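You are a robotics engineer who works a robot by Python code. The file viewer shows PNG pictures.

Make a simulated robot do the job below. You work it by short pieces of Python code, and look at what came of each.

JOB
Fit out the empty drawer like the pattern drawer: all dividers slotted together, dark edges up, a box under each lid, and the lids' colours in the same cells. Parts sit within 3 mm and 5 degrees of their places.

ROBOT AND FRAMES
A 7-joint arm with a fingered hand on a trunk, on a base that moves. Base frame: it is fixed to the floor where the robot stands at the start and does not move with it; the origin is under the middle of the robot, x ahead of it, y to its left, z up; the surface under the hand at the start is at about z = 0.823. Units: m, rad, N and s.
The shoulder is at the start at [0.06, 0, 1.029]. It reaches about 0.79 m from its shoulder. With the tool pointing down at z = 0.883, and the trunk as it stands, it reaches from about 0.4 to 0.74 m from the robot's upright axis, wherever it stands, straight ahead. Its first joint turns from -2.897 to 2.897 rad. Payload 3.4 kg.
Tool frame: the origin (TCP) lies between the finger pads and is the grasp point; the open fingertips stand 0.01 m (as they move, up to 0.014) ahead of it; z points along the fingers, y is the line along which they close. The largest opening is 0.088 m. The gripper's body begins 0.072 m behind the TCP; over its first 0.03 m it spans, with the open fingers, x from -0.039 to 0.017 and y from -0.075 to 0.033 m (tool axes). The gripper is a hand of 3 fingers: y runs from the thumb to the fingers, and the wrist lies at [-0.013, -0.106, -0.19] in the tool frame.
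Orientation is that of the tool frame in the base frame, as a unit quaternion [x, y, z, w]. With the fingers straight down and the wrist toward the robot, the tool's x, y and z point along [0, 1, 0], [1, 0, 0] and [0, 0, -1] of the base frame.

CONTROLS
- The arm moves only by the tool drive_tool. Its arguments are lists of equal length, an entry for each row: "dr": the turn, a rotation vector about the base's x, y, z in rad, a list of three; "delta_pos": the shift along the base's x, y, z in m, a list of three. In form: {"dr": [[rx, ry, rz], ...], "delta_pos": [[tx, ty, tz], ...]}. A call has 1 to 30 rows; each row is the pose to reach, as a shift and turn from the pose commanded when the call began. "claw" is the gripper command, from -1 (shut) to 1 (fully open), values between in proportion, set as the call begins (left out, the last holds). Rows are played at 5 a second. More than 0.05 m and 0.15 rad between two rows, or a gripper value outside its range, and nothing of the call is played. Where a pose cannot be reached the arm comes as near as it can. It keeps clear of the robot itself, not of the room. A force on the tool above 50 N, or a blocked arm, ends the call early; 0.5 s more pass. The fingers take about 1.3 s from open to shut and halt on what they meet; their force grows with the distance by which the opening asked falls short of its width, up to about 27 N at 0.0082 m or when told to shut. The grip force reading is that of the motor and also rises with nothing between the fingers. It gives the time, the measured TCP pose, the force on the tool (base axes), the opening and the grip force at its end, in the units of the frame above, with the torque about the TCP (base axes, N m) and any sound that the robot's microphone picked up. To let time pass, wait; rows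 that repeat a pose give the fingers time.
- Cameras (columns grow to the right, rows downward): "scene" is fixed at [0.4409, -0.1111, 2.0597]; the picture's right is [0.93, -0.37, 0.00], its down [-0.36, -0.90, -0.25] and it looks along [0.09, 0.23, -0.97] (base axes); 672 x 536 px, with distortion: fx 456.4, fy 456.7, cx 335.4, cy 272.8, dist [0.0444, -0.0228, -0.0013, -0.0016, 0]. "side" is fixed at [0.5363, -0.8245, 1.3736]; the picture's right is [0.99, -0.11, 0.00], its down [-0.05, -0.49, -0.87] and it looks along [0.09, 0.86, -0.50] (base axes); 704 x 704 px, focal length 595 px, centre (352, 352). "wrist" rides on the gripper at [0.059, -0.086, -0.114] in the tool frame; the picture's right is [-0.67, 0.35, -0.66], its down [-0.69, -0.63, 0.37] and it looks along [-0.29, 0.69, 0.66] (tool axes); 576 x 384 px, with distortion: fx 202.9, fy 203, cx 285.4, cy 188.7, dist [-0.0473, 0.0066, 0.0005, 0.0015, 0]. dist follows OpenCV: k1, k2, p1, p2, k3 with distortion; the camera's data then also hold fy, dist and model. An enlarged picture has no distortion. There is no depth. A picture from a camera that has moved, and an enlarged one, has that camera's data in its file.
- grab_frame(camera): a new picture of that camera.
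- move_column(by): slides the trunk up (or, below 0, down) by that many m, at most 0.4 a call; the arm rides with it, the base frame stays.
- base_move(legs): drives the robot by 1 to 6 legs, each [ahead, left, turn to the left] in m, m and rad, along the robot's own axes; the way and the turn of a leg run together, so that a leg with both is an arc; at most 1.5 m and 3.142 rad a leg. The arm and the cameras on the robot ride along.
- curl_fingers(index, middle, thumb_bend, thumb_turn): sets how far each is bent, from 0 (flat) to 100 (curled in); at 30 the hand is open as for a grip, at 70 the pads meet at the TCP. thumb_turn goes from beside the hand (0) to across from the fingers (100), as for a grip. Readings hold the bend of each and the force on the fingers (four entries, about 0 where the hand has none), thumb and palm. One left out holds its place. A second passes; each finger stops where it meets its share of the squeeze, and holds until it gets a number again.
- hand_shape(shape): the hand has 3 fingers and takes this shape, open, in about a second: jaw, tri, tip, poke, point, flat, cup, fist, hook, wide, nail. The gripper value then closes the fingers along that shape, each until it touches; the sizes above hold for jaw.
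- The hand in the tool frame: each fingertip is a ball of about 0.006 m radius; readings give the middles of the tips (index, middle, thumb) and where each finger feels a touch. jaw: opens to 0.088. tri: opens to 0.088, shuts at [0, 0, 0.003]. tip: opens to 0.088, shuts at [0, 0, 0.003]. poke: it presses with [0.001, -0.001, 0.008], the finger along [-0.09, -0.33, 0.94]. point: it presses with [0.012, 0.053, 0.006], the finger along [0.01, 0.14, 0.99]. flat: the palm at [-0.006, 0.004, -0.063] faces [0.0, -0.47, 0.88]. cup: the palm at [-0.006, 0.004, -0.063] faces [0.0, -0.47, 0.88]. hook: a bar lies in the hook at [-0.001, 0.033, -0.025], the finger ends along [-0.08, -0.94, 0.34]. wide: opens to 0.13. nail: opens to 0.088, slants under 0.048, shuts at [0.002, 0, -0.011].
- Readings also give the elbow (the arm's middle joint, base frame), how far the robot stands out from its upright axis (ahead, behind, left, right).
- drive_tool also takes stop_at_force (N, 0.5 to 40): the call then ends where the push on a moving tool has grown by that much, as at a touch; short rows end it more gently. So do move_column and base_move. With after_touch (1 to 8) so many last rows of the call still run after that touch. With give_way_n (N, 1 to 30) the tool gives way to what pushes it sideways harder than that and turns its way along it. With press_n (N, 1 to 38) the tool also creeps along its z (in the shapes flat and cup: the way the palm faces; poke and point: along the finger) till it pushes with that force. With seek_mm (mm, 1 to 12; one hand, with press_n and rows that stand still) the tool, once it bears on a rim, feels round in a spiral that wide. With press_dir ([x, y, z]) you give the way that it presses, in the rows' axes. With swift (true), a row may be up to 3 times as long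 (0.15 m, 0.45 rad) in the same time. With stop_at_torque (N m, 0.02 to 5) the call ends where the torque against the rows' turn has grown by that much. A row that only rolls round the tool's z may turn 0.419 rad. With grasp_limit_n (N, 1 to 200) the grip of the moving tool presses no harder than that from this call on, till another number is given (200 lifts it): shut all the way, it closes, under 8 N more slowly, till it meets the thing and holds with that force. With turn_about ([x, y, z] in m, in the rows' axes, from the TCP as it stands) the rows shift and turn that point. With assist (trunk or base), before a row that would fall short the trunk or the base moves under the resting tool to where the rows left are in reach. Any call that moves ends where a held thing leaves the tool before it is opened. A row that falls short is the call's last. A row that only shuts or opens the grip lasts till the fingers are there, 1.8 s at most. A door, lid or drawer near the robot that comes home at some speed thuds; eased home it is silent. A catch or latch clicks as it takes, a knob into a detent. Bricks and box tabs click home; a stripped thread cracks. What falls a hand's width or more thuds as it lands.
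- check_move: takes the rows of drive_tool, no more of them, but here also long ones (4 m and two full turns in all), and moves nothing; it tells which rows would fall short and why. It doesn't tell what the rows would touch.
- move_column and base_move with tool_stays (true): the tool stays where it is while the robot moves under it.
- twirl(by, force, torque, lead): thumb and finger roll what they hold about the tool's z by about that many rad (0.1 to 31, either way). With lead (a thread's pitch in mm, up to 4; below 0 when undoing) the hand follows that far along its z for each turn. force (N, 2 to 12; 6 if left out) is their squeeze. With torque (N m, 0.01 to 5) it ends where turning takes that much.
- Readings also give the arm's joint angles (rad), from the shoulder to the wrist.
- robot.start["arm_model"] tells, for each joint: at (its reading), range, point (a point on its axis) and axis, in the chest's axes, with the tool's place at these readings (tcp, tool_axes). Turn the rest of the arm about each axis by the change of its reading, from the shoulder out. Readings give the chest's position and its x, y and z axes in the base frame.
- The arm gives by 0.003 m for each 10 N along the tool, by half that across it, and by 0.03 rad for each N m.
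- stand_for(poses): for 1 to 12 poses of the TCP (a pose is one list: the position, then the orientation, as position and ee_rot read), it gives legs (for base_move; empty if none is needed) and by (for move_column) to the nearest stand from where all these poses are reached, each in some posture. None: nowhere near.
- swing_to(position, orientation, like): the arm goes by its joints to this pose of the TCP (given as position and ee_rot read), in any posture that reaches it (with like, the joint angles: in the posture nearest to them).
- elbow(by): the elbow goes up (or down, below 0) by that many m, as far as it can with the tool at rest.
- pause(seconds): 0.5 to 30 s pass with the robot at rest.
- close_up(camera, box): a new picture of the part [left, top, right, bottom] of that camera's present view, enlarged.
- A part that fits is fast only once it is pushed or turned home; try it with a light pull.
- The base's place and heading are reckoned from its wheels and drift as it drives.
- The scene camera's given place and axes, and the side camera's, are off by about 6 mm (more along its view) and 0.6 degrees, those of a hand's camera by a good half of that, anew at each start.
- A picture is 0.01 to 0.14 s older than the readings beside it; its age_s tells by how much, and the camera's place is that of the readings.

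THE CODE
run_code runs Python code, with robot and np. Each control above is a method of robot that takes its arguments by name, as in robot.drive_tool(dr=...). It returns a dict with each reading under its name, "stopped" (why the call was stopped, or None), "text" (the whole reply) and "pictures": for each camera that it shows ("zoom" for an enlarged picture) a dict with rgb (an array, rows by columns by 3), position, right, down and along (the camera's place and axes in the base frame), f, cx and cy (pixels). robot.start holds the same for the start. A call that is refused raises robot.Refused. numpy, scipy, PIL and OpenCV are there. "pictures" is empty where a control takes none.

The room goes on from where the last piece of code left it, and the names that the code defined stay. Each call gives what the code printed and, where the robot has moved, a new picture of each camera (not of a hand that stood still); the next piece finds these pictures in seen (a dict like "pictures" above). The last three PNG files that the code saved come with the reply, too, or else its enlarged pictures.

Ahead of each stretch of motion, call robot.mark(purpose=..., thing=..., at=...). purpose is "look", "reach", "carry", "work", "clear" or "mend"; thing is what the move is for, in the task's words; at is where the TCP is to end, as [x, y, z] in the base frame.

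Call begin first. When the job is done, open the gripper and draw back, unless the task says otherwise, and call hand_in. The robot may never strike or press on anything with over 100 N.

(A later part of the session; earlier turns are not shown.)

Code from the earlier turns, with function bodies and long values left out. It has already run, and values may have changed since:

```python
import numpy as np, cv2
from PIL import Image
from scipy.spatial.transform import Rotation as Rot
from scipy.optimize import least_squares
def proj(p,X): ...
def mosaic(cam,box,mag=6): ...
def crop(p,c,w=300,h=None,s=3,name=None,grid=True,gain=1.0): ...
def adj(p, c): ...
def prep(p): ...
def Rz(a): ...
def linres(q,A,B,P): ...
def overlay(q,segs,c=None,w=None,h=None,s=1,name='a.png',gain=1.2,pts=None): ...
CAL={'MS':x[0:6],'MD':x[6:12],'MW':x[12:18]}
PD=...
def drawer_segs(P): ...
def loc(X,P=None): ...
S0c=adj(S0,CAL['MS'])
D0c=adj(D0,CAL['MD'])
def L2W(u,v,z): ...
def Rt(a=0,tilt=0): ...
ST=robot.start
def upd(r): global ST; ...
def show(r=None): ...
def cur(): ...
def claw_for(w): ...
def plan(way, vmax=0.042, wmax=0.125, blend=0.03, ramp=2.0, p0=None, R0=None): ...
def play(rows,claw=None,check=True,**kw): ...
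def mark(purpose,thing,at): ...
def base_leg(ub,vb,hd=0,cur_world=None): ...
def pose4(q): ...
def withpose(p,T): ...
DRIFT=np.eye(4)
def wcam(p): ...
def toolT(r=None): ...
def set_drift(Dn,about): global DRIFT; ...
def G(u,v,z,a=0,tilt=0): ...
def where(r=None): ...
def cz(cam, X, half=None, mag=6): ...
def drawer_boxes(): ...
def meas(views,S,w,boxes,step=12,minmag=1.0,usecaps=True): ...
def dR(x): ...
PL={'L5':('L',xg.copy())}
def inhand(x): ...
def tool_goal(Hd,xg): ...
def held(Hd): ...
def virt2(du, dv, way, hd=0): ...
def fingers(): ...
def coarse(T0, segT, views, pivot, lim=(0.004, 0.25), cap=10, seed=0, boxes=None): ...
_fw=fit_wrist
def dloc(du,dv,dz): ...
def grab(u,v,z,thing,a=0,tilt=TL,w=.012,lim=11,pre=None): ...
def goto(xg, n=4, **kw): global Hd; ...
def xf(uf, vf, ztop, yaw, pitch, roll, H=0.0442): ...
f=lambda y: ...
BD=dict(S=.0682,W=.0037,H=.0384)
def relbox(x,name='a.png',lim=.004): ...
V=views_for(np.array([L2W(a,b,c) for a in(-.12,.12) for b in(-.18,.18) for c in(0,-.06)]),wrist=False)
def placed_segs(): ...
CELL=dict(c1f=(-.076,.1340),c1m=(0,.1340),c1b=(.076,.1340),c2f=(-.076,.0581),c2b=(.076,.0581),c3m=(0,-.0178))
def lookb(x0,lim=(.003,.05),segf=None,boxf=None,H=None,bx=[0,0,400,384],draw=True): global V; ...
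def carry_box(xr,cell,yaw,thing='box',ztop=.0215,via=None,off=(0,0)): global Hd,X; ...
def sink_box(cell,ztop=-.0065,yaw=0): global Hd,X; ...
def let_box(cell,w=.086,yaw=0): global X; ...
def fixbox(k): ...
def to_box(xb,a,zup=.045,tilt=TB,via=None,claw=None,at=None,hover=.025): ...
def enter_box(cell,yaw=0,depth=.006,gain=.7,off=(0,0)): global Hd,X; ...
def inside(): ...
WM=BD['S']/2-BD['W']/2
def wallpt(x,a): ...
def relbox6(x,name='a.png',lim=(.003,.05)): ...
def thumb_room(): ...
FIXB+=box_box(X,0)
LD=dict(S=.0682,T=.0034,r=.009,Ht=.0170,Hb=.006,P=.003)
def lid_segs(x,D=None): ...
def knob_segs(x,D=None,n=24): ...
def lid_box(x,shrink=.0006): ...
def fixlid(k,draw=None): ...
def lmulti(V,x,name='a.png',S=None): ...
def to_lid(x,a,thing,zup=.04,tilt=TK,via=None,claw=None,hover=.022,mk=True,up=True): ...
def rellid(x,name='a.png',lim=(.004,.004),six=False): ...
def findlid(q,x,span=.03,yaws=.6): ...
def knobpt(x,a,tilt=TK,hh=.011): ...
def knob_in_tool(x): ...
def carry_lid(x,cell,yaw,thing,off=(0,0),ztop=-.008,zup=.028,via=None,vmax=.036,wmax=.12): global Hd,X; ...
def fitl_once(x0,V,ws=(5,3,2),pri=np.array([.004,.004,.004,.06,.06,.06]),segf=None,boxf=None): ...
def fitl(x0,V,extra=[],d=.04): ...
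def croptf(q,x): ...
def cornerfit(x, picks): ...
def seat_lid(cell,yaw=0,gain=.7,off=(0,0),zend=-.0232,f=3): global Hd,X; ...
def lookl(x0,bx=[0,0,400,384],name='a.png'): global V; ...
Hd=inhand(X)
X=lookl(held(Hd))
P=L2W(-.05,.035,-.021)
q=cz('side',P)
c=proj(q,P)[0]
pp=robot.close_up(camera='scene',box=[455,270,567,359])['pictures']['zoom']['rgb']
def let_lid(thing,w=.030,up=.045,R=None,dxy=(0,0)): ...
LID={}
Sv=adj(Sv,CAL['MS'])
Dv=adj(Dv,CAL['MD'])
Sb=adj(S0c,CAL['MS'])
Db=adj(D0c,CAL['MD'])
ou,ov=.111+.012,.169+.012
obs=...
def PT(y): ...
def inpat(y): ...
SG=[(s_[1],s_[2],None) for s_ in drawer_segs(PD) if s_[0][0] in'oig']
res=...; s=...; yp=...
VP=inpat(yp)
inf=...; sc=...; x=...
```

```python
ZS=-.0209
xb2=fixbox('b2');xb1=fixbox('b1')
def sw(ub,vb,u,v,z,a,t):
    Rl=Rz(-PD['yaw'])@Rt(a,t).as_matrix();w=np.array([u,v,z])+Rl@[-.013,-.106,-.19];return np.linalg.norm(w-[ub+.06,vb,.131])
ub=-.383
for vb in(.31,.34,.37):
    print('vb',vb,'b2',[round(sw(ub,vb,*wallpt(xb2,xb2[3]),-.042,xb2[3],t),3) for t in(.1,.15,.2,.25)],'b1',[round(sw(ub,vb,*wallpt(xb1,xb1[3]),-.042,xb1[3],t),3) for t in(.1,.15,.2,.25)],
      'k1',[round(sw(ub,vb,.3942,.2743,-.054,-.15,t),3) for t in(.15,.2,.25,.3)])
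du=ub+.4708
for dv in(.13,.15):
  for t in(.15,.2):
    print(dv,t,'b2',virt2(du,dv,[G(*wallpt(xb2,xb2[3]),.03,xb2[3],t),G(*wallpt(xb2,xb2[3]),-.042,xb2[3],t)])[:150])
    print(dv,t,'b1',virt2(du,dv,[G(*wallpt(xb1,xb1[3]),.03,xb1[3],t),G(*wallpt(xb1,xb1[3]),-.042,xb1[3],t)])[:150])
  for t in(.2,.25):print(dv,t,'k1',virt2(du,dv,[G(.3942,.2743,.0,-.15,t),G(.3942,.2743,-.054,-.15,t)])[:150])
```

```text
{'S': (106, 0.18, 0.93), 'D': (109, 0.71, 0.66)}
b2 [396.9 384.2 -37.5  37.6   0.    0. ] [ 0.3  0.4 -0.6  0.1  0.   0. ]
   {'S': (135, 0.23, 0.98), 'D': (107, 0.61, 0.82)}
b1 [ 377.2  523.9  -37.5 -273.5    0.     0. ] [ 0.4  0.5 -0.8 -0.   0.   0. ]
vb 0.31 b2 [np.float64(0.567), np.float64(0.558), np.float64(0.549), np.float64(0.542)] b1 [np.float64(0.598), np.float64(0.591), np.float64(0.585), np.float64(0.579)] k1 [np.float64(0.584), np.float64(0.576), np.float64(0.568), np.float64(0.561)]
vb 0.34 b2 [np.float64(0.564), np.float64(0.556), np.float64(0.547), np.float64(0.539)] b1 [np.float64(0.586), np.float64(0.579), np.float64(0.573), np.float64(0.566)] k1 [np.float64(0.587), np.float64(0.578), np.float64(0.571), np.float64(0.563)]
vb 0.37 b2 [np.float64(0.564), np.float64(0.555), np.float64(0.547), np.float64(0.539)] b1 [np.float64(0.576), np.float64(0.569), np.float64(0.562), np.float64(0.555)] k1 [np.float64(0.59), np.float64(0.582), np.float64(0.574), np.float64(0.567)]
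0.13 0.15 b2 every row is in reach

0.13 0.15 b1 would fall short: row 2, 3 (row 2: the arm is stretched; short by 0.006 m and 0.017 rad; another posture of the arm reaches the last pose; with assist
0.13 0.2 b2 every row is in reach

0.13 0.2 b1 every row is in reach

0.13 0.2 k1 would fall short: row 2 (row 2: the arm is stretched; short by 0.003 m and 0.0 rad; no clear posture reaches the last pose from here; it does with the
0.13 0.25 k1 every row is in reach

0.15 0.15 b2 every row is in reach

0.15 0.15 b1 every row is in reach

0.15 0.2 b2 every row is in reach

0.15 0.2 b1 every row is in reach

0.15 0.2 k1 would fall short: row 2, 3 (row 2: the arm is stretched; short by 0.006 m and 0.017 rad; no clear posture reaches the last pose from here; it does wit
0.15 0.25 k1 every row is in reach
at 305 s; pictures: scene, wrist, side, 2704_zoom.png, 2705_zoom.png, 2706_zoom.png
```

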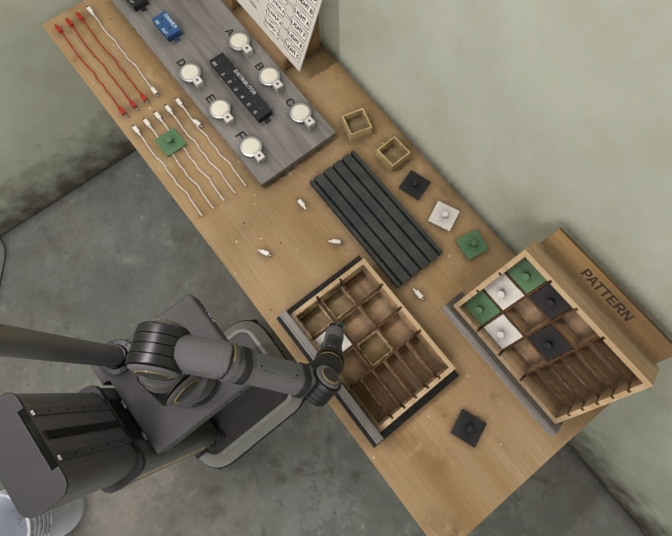

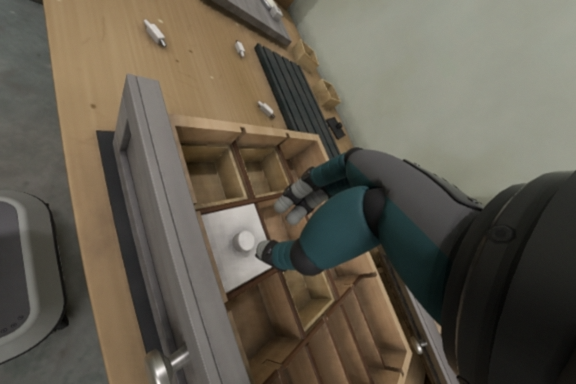

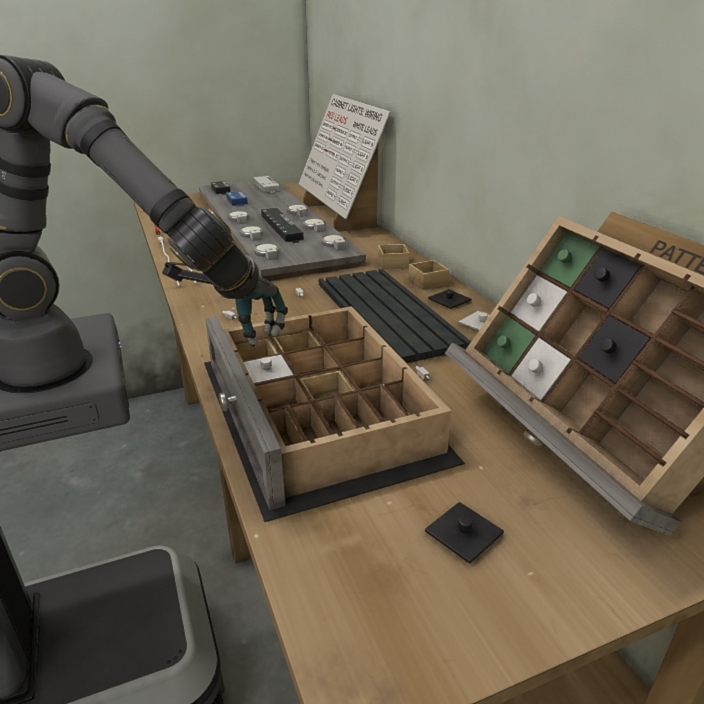

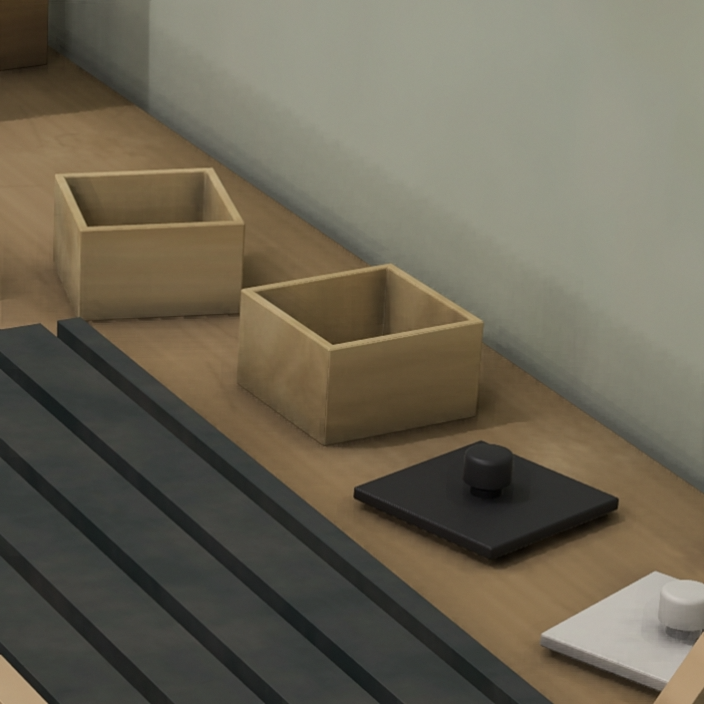

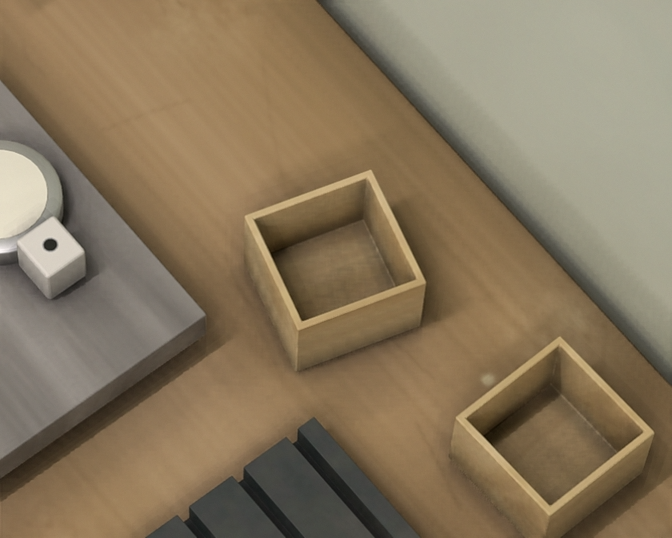

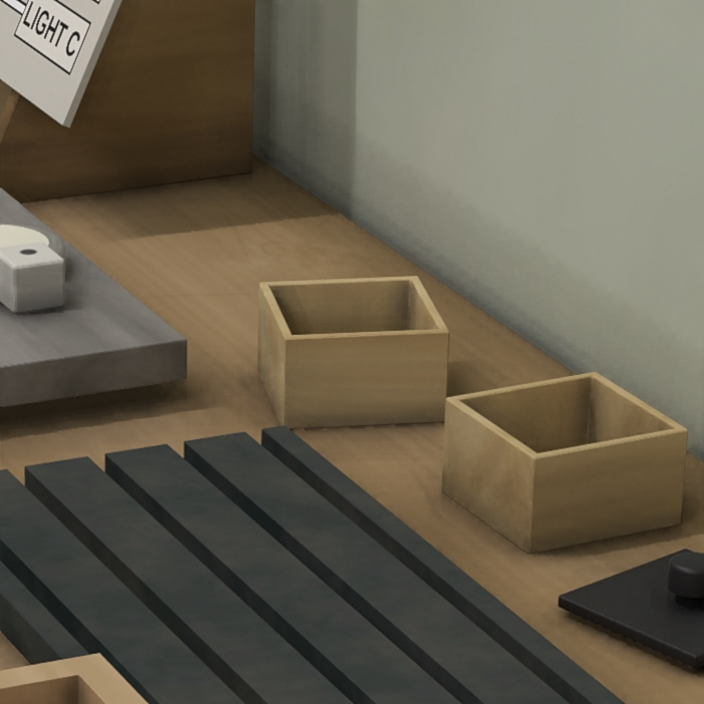

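```python
FIXB+=lid_box(LID['c2f'],0)
mark('reach','box',G(*wallpt(xb2,xb2[3]),-.042)[0])
leg=base_leg(-.383,.35);print(leg)
r=upd(robot.base_move(legs=[leg]));show();print(ST['robot x, y, heading'],loc(np.r_[ST['robot x, y, heading'][:2],0.9]),where())
def rebase(lim=(.012,.02)):
    q=wcam(mosaic('wrist',[0,0,400,384],mag=4));segs=[(s[1],s[2],None) for s in drawer_segs(PD) if s[0][0] in'oig']+placed_segs()
    T=coarse(np.eye(4),lambda T:segs,{'W':q},q['position'],lim=lim,cap=8,boxes=[])
    qq=_fw(withpose(q,np.linalg.inv(T)@pose4(q)),[],placed_segs(),(5,3.5,2.5),14)
    overlay(qq,[(s[0],s[1]) for s in segs],s=.8,name='a.png')
    C=pose4(qq)@np.linalg.inv(pose4(q));Dn=C@DRIFT;tc=(DRIFT@toolT())[:3,3]
    print('  TCP shift mm',np.round(Rz(-PD['yaw'])@((C@np.r_[tc,1])[:3]-tc)*1000,2),'rot',np.round(Rot.from_matrix(C[:3,:3]).as_rotvec()*1000,2));return Dn
Dn=rebase()
```

```text
[0.08767381895231266, 0.14065067923201907, 0.002349580619161129]
t 306.7 stop None pos [0.5241, 0.1574, 0.9377] F [0.5, 0.5, 1.2] T [0.02, 0.01, -0.04] open 0.0246 grip 0.1
[0.1051, 0.1961, 0.282] [-0.3807  0.3517 -0.0004] (array([0.0096, 0.1997, 0.0397]), array([ 0.0012, -0.0219,  0.6106]))
  wrist n 217 med 0.09 inl 1.0 corr [-0.23   -0.0044 -0.0989 -0.1467 -1.1916 -0.0594]
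  TCP shift mm [ 2.46 -0.83  1.94] rot [ 2.71  1.56 -2.3 ]
at 307 s; pictures: scene, wrist, side, a.png
```

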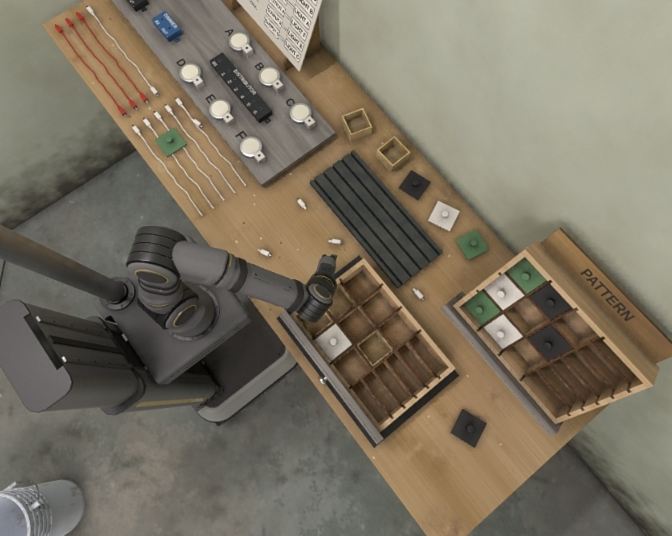

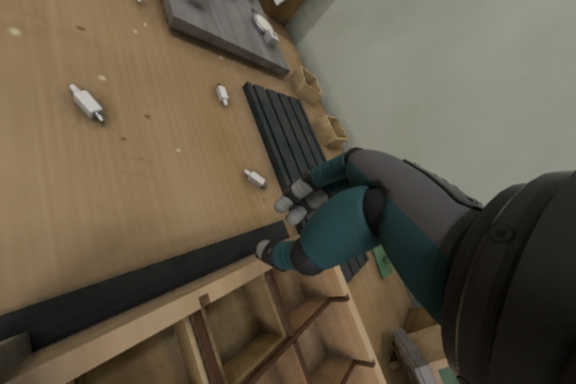

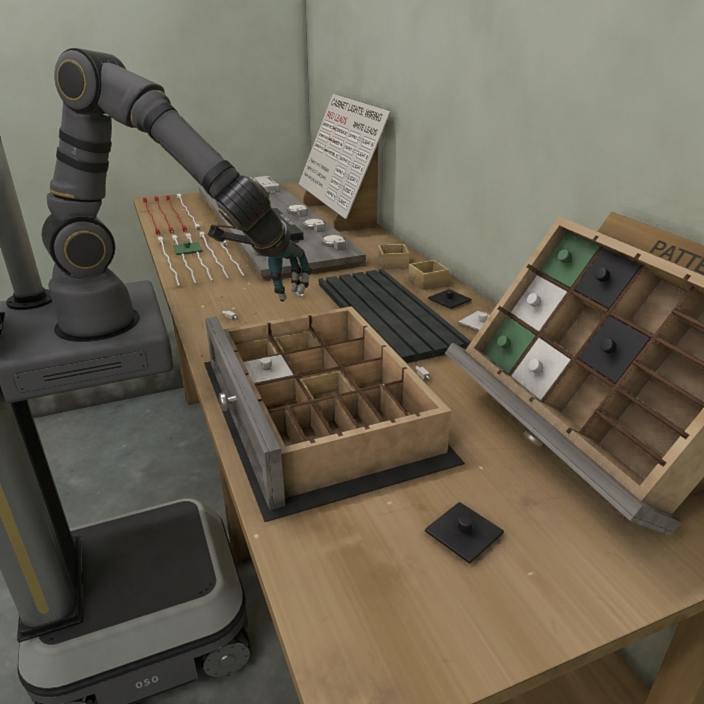

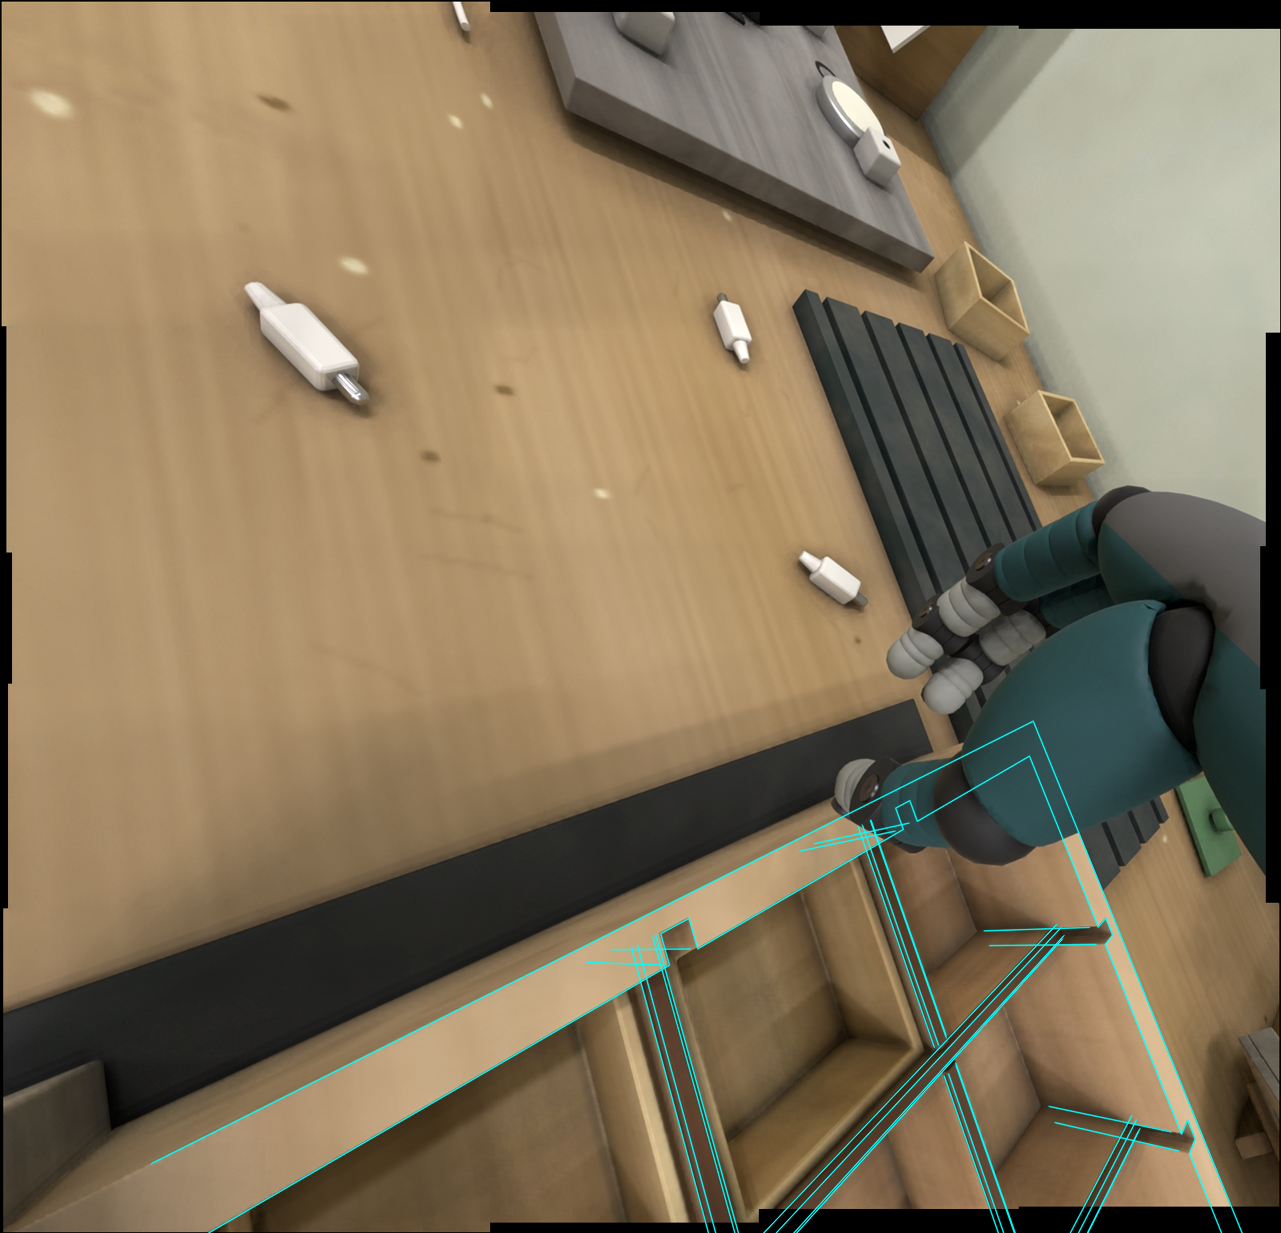

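```python
set_drift(Dn,cur()[0]);print(where())
xb=xb2;a=xb[3];TW=.16;tu,tv=wallpt(xb,a)
mark('reach','box',G(tu,tv,-.042)[0])
rows=plan([G(tu-.03,tv-.012,.025,a,TW),G(tu,tv,-.016,a,TW)],blend=.035,vmax=.04,wmax=.12,ramp=3);print(len(rows))
r=play(rows);show();print(where(),ST['joint angles'])
xr=relbox(xb,lim=.005)
```

```text
(array([0.0121, 0.1989, 0.0416]), array([ 0.0012, -0.0219,  0.6083]))
14
t 310.7 stop None pos [0.8102, 0.4349, 0.8796] F [0.0, 0.7, 0.3] T [-0.02, 0.0, -0.01] open 0.0246 grip 0.0
(array([ 0.3648,  0.3846, -0.0165]), array([ 0.0023, -0.1633,  0.0364])) [-0.363, 1.213, -0.852, 0.84, 1.189, 0.588, -0.52]
   {'W': (118, 0.24, 0.91)}
  seen - known mm [ 3.51  0.85  2.69 -3.28  0.    0.  ]
at 311 s; pictures: scene, wrist, side, a.png
```

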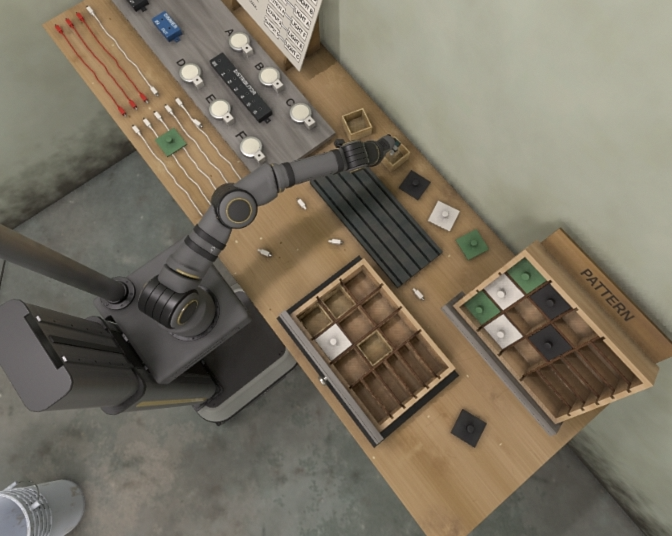

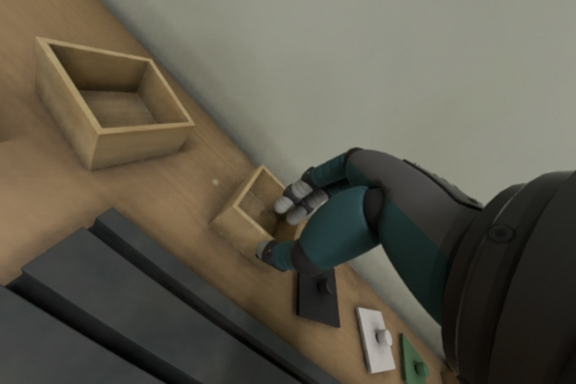

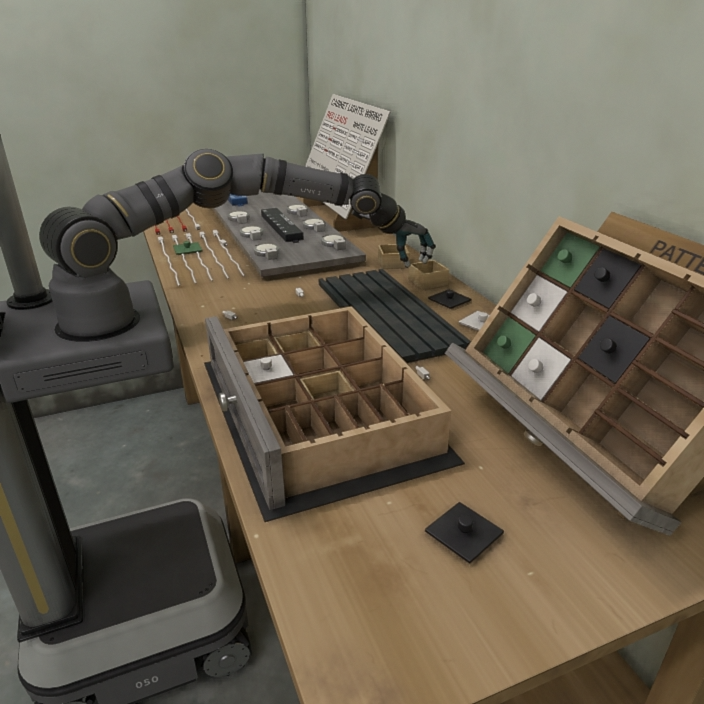

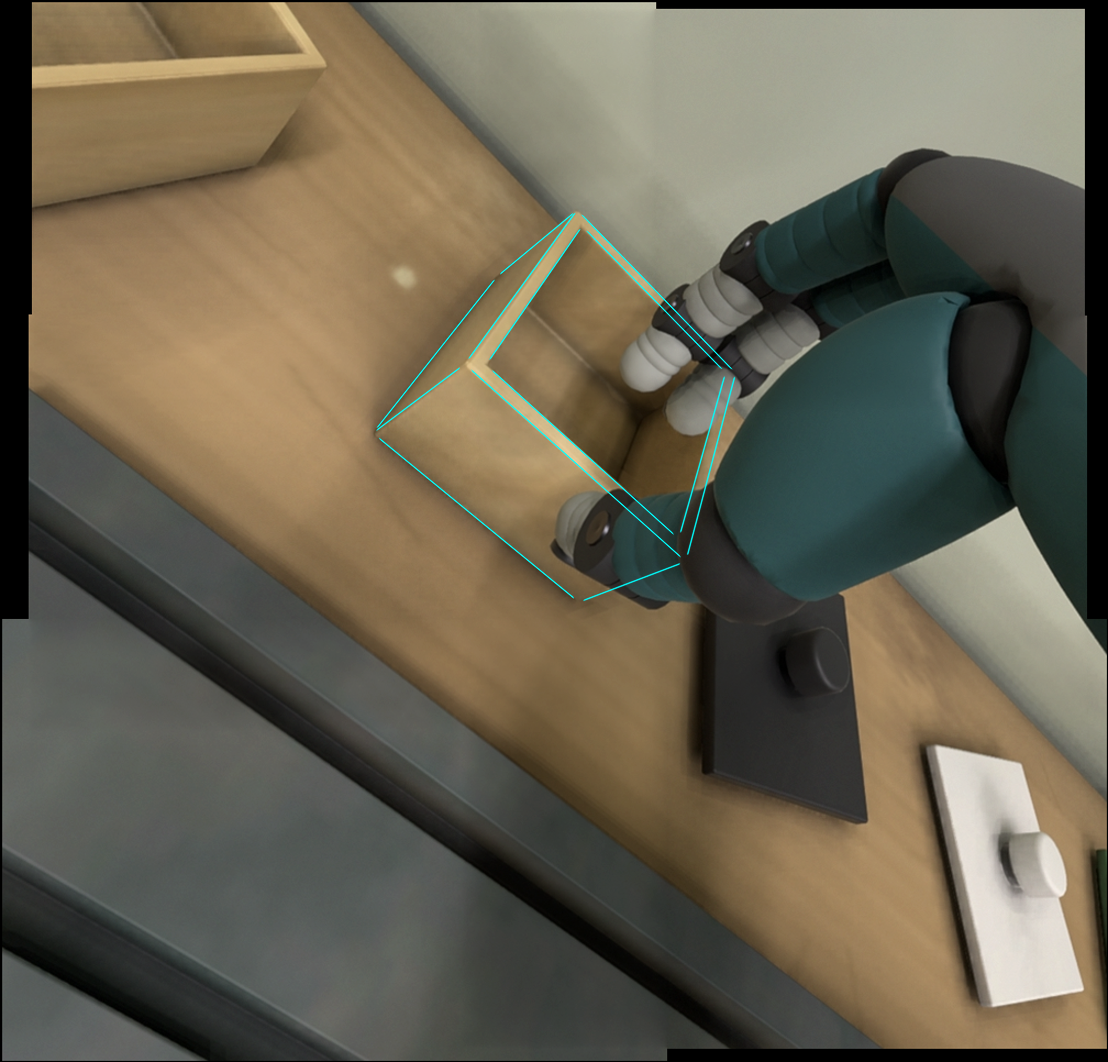

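```python
a=xr[3];tu,tv=wallpt(xr,a)
grab(tu,tv,xr[2]-.0042,'box',a=a,tilt=TW,w=.014,lim=10)
xr2=relbox6(xr,lim=(.003,.2))
```

```text
t 311.9 stop None pos [0.8156, 0.4353, 0.8576] F [-0.3, 1.3, 0.6] T [0.0, 0.02, -0.04] open 0.0153 grip 0.0
(array([ 0.3701,  0.3835, -0.0385]), array([ 0.0023, -0.1633,  0.0364]))
t 313.4 stop None pos [0.8155, 0.4352, 0.8574] F [-0.1, -0.5, 0.1] T [0.03, -0.02, -0.02] open 0.0005 grip 9.7
  tips [[0.0034, 0.0058, 0.0027], [-0.0103, 0.0048, 0.0041], [0.0005, -0.007, 0.0015]] touch [[0.0049, 0.0017, 0.0034], [-0.0102, 0.0014, 0.0023], [-0.0006, -0.0031, 0.0025]] forces [5.3, 3.2, 0.1, 0.0, 8.5, 0.1] bend [70.0, 70.0, 69.0, 100.0]
   {'W': (117, 0.23, 0.89)}
  pose [400.82 382.22 -35.44 -47.55  19.95  -5.48]  seen - known mm [  0.42  -2.86  -0.63 -81.9   19.95  -5.48]
at 313 s; pictures: scene, wrist, side, a.png
```

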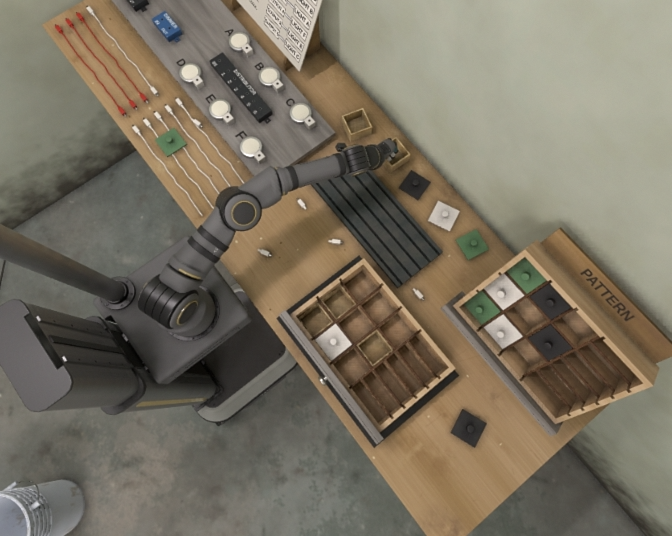

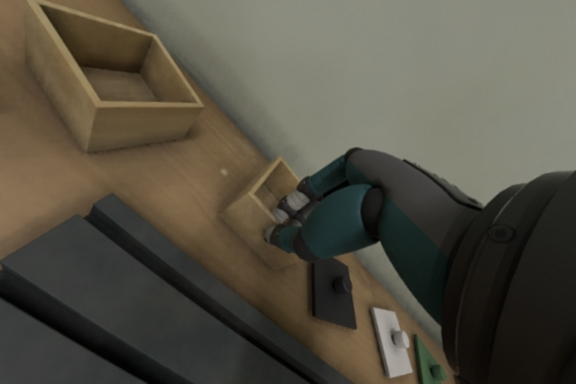

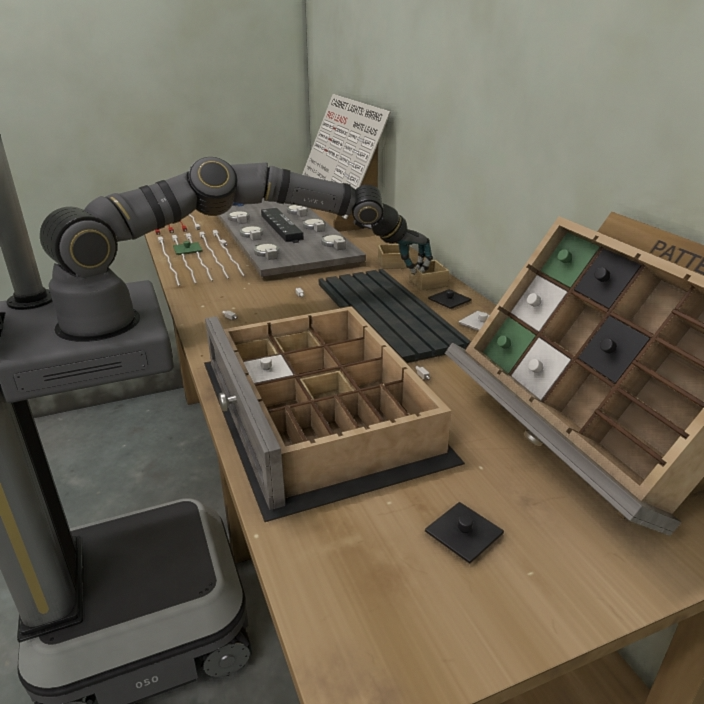

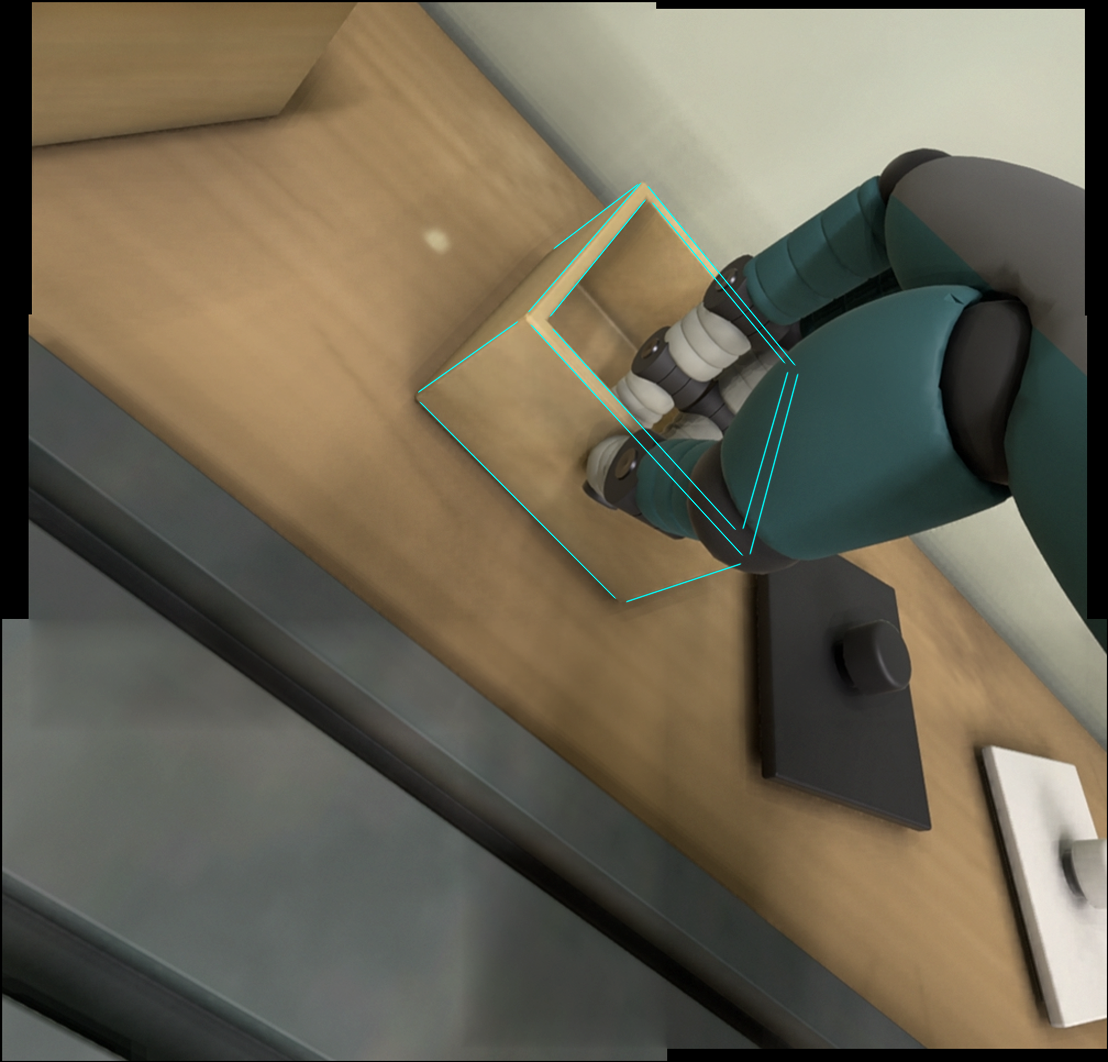

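```python
def carry_wall(x,cell,yaw,off,sag=.07,ztop=.031,zup=.064,via=None):
    global Hd,X
    assert ST['grasp_force']>6
    # expected sag about the pinched wall
    xs=x.copy();pin=np.array(x[:3])+dR(x)@[-WM,0,-.007];xs[5]+=sag;xs[:3]=pin-dR(xs)@[-WM,0,-.007]
    Hd=inhand(xs);p0,R0=cur()
    xg=np.array([CELL[cell][0]+off[0],CELL[cell][1]+off[1],ztop,yaw,0,0]);pg,Rg=tool_goal(Hd,xg)
    mark('carry','box',tool_goal(Hd,np.array([*CELL[cell],-.006,yaw,0,0]))[0])
    w1=p0+np.array(dloc(-.012,0,.075))[:3]
    rows=plan([(w1,R0)]+(via or [])+[(pg+[0,0,zup-ztop],Rg),(pg,Rg)],blend=[.04]+[.08]*len(via or [])+[.02],vmax=.034,wmax=.10,ramp=3);print(len(rows))
    print('  lowest base on the way',[(round(loc((DRIFT@np.r_[p0+r_[:3],1])[:3])[0],3),round(loc((DRIFT@np.r_[p0+r_[:3],1])[:3])[2]-.036,3)) for r_ in rows])
    r=play(rows);show();print(where(),ST['joint angles']);fingers();print(np.round(held(Hd)*1000,1))
    X=lookb(held(Hd),lim=(.003,.15))
X=np.r_[xr2[:2],xr[2],xr2[3],0,0]
carry_wall(X,'c2b',0,(-.010,0))
```

```text
20
  lowest base on the way [(np.float64(0.369), np.float64(-0.069)), (np.float64(0.367), np.float64(-0.053)), (np.float64(0.362), np.float64(-0.027)), (np.float64(0.346), np.float64(-0.003)), (np.float64(0.323), np.float64(0.003)), (np.float64(0.301), np.float64(0.005)), (np.float64(0.278), np.float64(0.006)), (np.float64(0.255), np.float64(0.008)), (np.float64(0.233), np.float64(0.01)), (np.float64(0.21), np.float64(0.011)), (np.float64(0.187), np.float64(0.013)), (np.float64(0.164), np.float64(0.015)), (np.float64(0.142), np.float64(0.016)), (np.float64(0.119), np.float64(0.018)), (np.float64(0.096), np.float64(0.02)), (np.float64(0.074), np.float64(0.021)), (np.float64(0.051), np.float64(0.023)), (np.float64(0.035), np.float64(0.013)), (np.float64(0.035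), np.float64(-0.003)), (np.float64(0.035), np.float64(-0.009))]
t 318.4 stop None pos [0.5848, 0.028, 0.9244] F [0.2, 0.1, -0.8] T [-0.01, 0.0, -0.02] open 0.0003 grip 9.8
(array([0.0339, 0.0576, 0.0283]), array([ 0.0058, -0.2287,  0.0794])) [0.225, 0.513, -0.897, 1.927, 1.524, 1.093, -2.023]
  tips [[0.0037, 0.0051, 0.0033], [-0.0091, 0.0049, 0.0029], [-0.0003, -0.0074, 0.0012]] touch [[0.0038, 0.0024, 0.0032], [-0.0083, 0.001, 0.002], [-0.0004, -0.003, 0.0029]] forces [5.3, 3.4, 0.1, 0.1, 8.6, 0.0] bend [70.0, 70.0, 69.0, 100.0]
[65.  57.8 32.  -4.4  2.7  1.9]
  wrist n 477 med 0.26 inl 0.94 corr [-0.106  -0.1827 -0.0959  1.4665 -0.5513 -0.4667]
   {'S': (89, 0.62, 0.94), 'D': (139, 0.56, 0.73), 'W': (142, 0.4, 0.81)}
  pose [ 64.36  56.32  30.24  -1.36  37.71 -36.74] 
  base centre [65.78 57.77 -8.11] u [31.8 99.8] v [23.7 91.8] z [-10.6  -5.6]
at 318 s; pictures: scene, wrist, side, a.png
```

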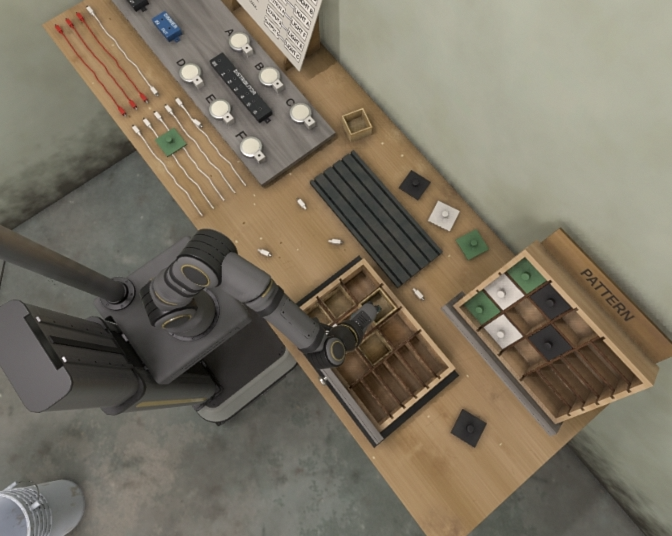

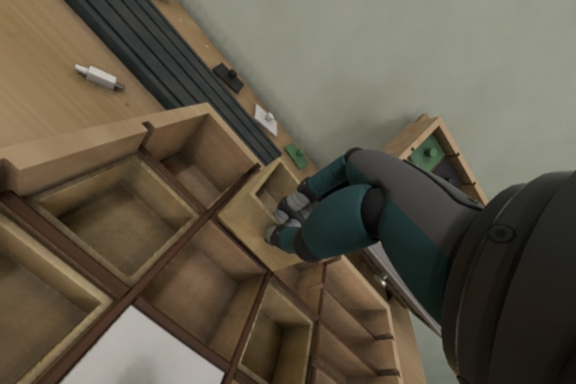

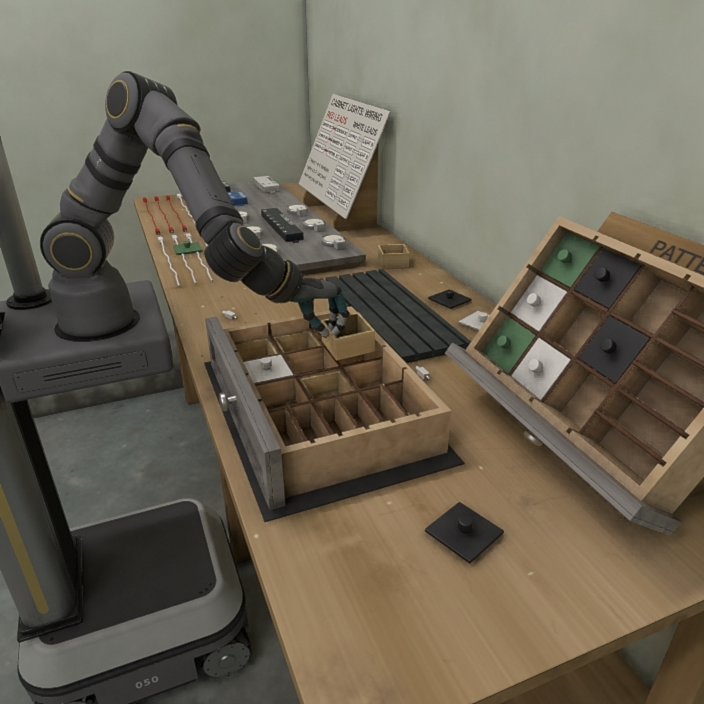

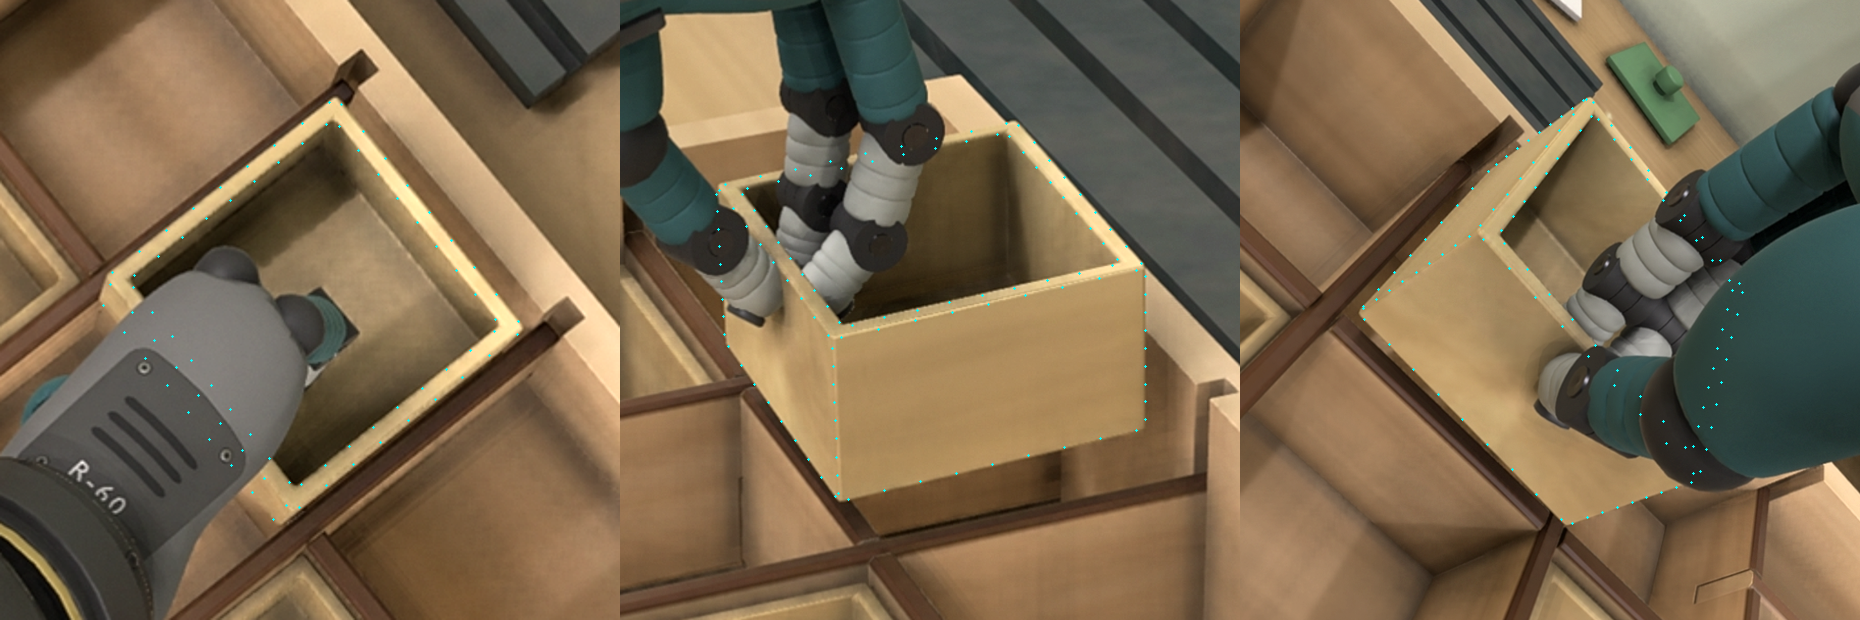

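```python
xg=xf(.076-.0015,.0581,.0215,X[3]*.3,X[4]*.25,X[5]*.25,H=BD['H'])
r=goto(xg,n=5,stop_at_force=4);fingers()
X=lookb(held(Hd),lim=(.003,.08))
```

```text
t 319.9 stop None pos [0.5934, 0.0329, 0.9148] F [-0.5, 0.1, 0.2] T [-0.02, -0.02, 0.0] open 0.0003 grip 10.1
  tips [[0.0037, 0.0051, 0.0033], [-0.0088, 0.0042, 0.0043], [-0.0003, -0.0074, 0.0012]] touch [[0.004, 0.002, 0.0028], [-0.0093, 0.001, 0.0027], [-0.0006, -0.003, 0.0033]] forces [5.2, 3.4, 0.1, 0.0, 8.6, 0.0] bend [70.0, 70.0, 69.0, 100.0]
  wrist n 461 med 0.23 inl 0.95 corr [-0.1801 -0.095  -0.1848  0.5124 -1.3627  0.2618]
   {'S': (93, 0.43, 1.0), 'D': (133, 0.33, 0.84), 'W': (145, 0.56, 0.87)}
  pose [ 74.03  58.82  20.9    0.88   9.99 -13.1 ] 
  base centre [ 74.54  59.2  -17.49] u [ 40.5 108.6] v [25.2 93.2] z [-18.3 -16.7]
at 320 s; pictures: scene, wrist, side, a.png
```

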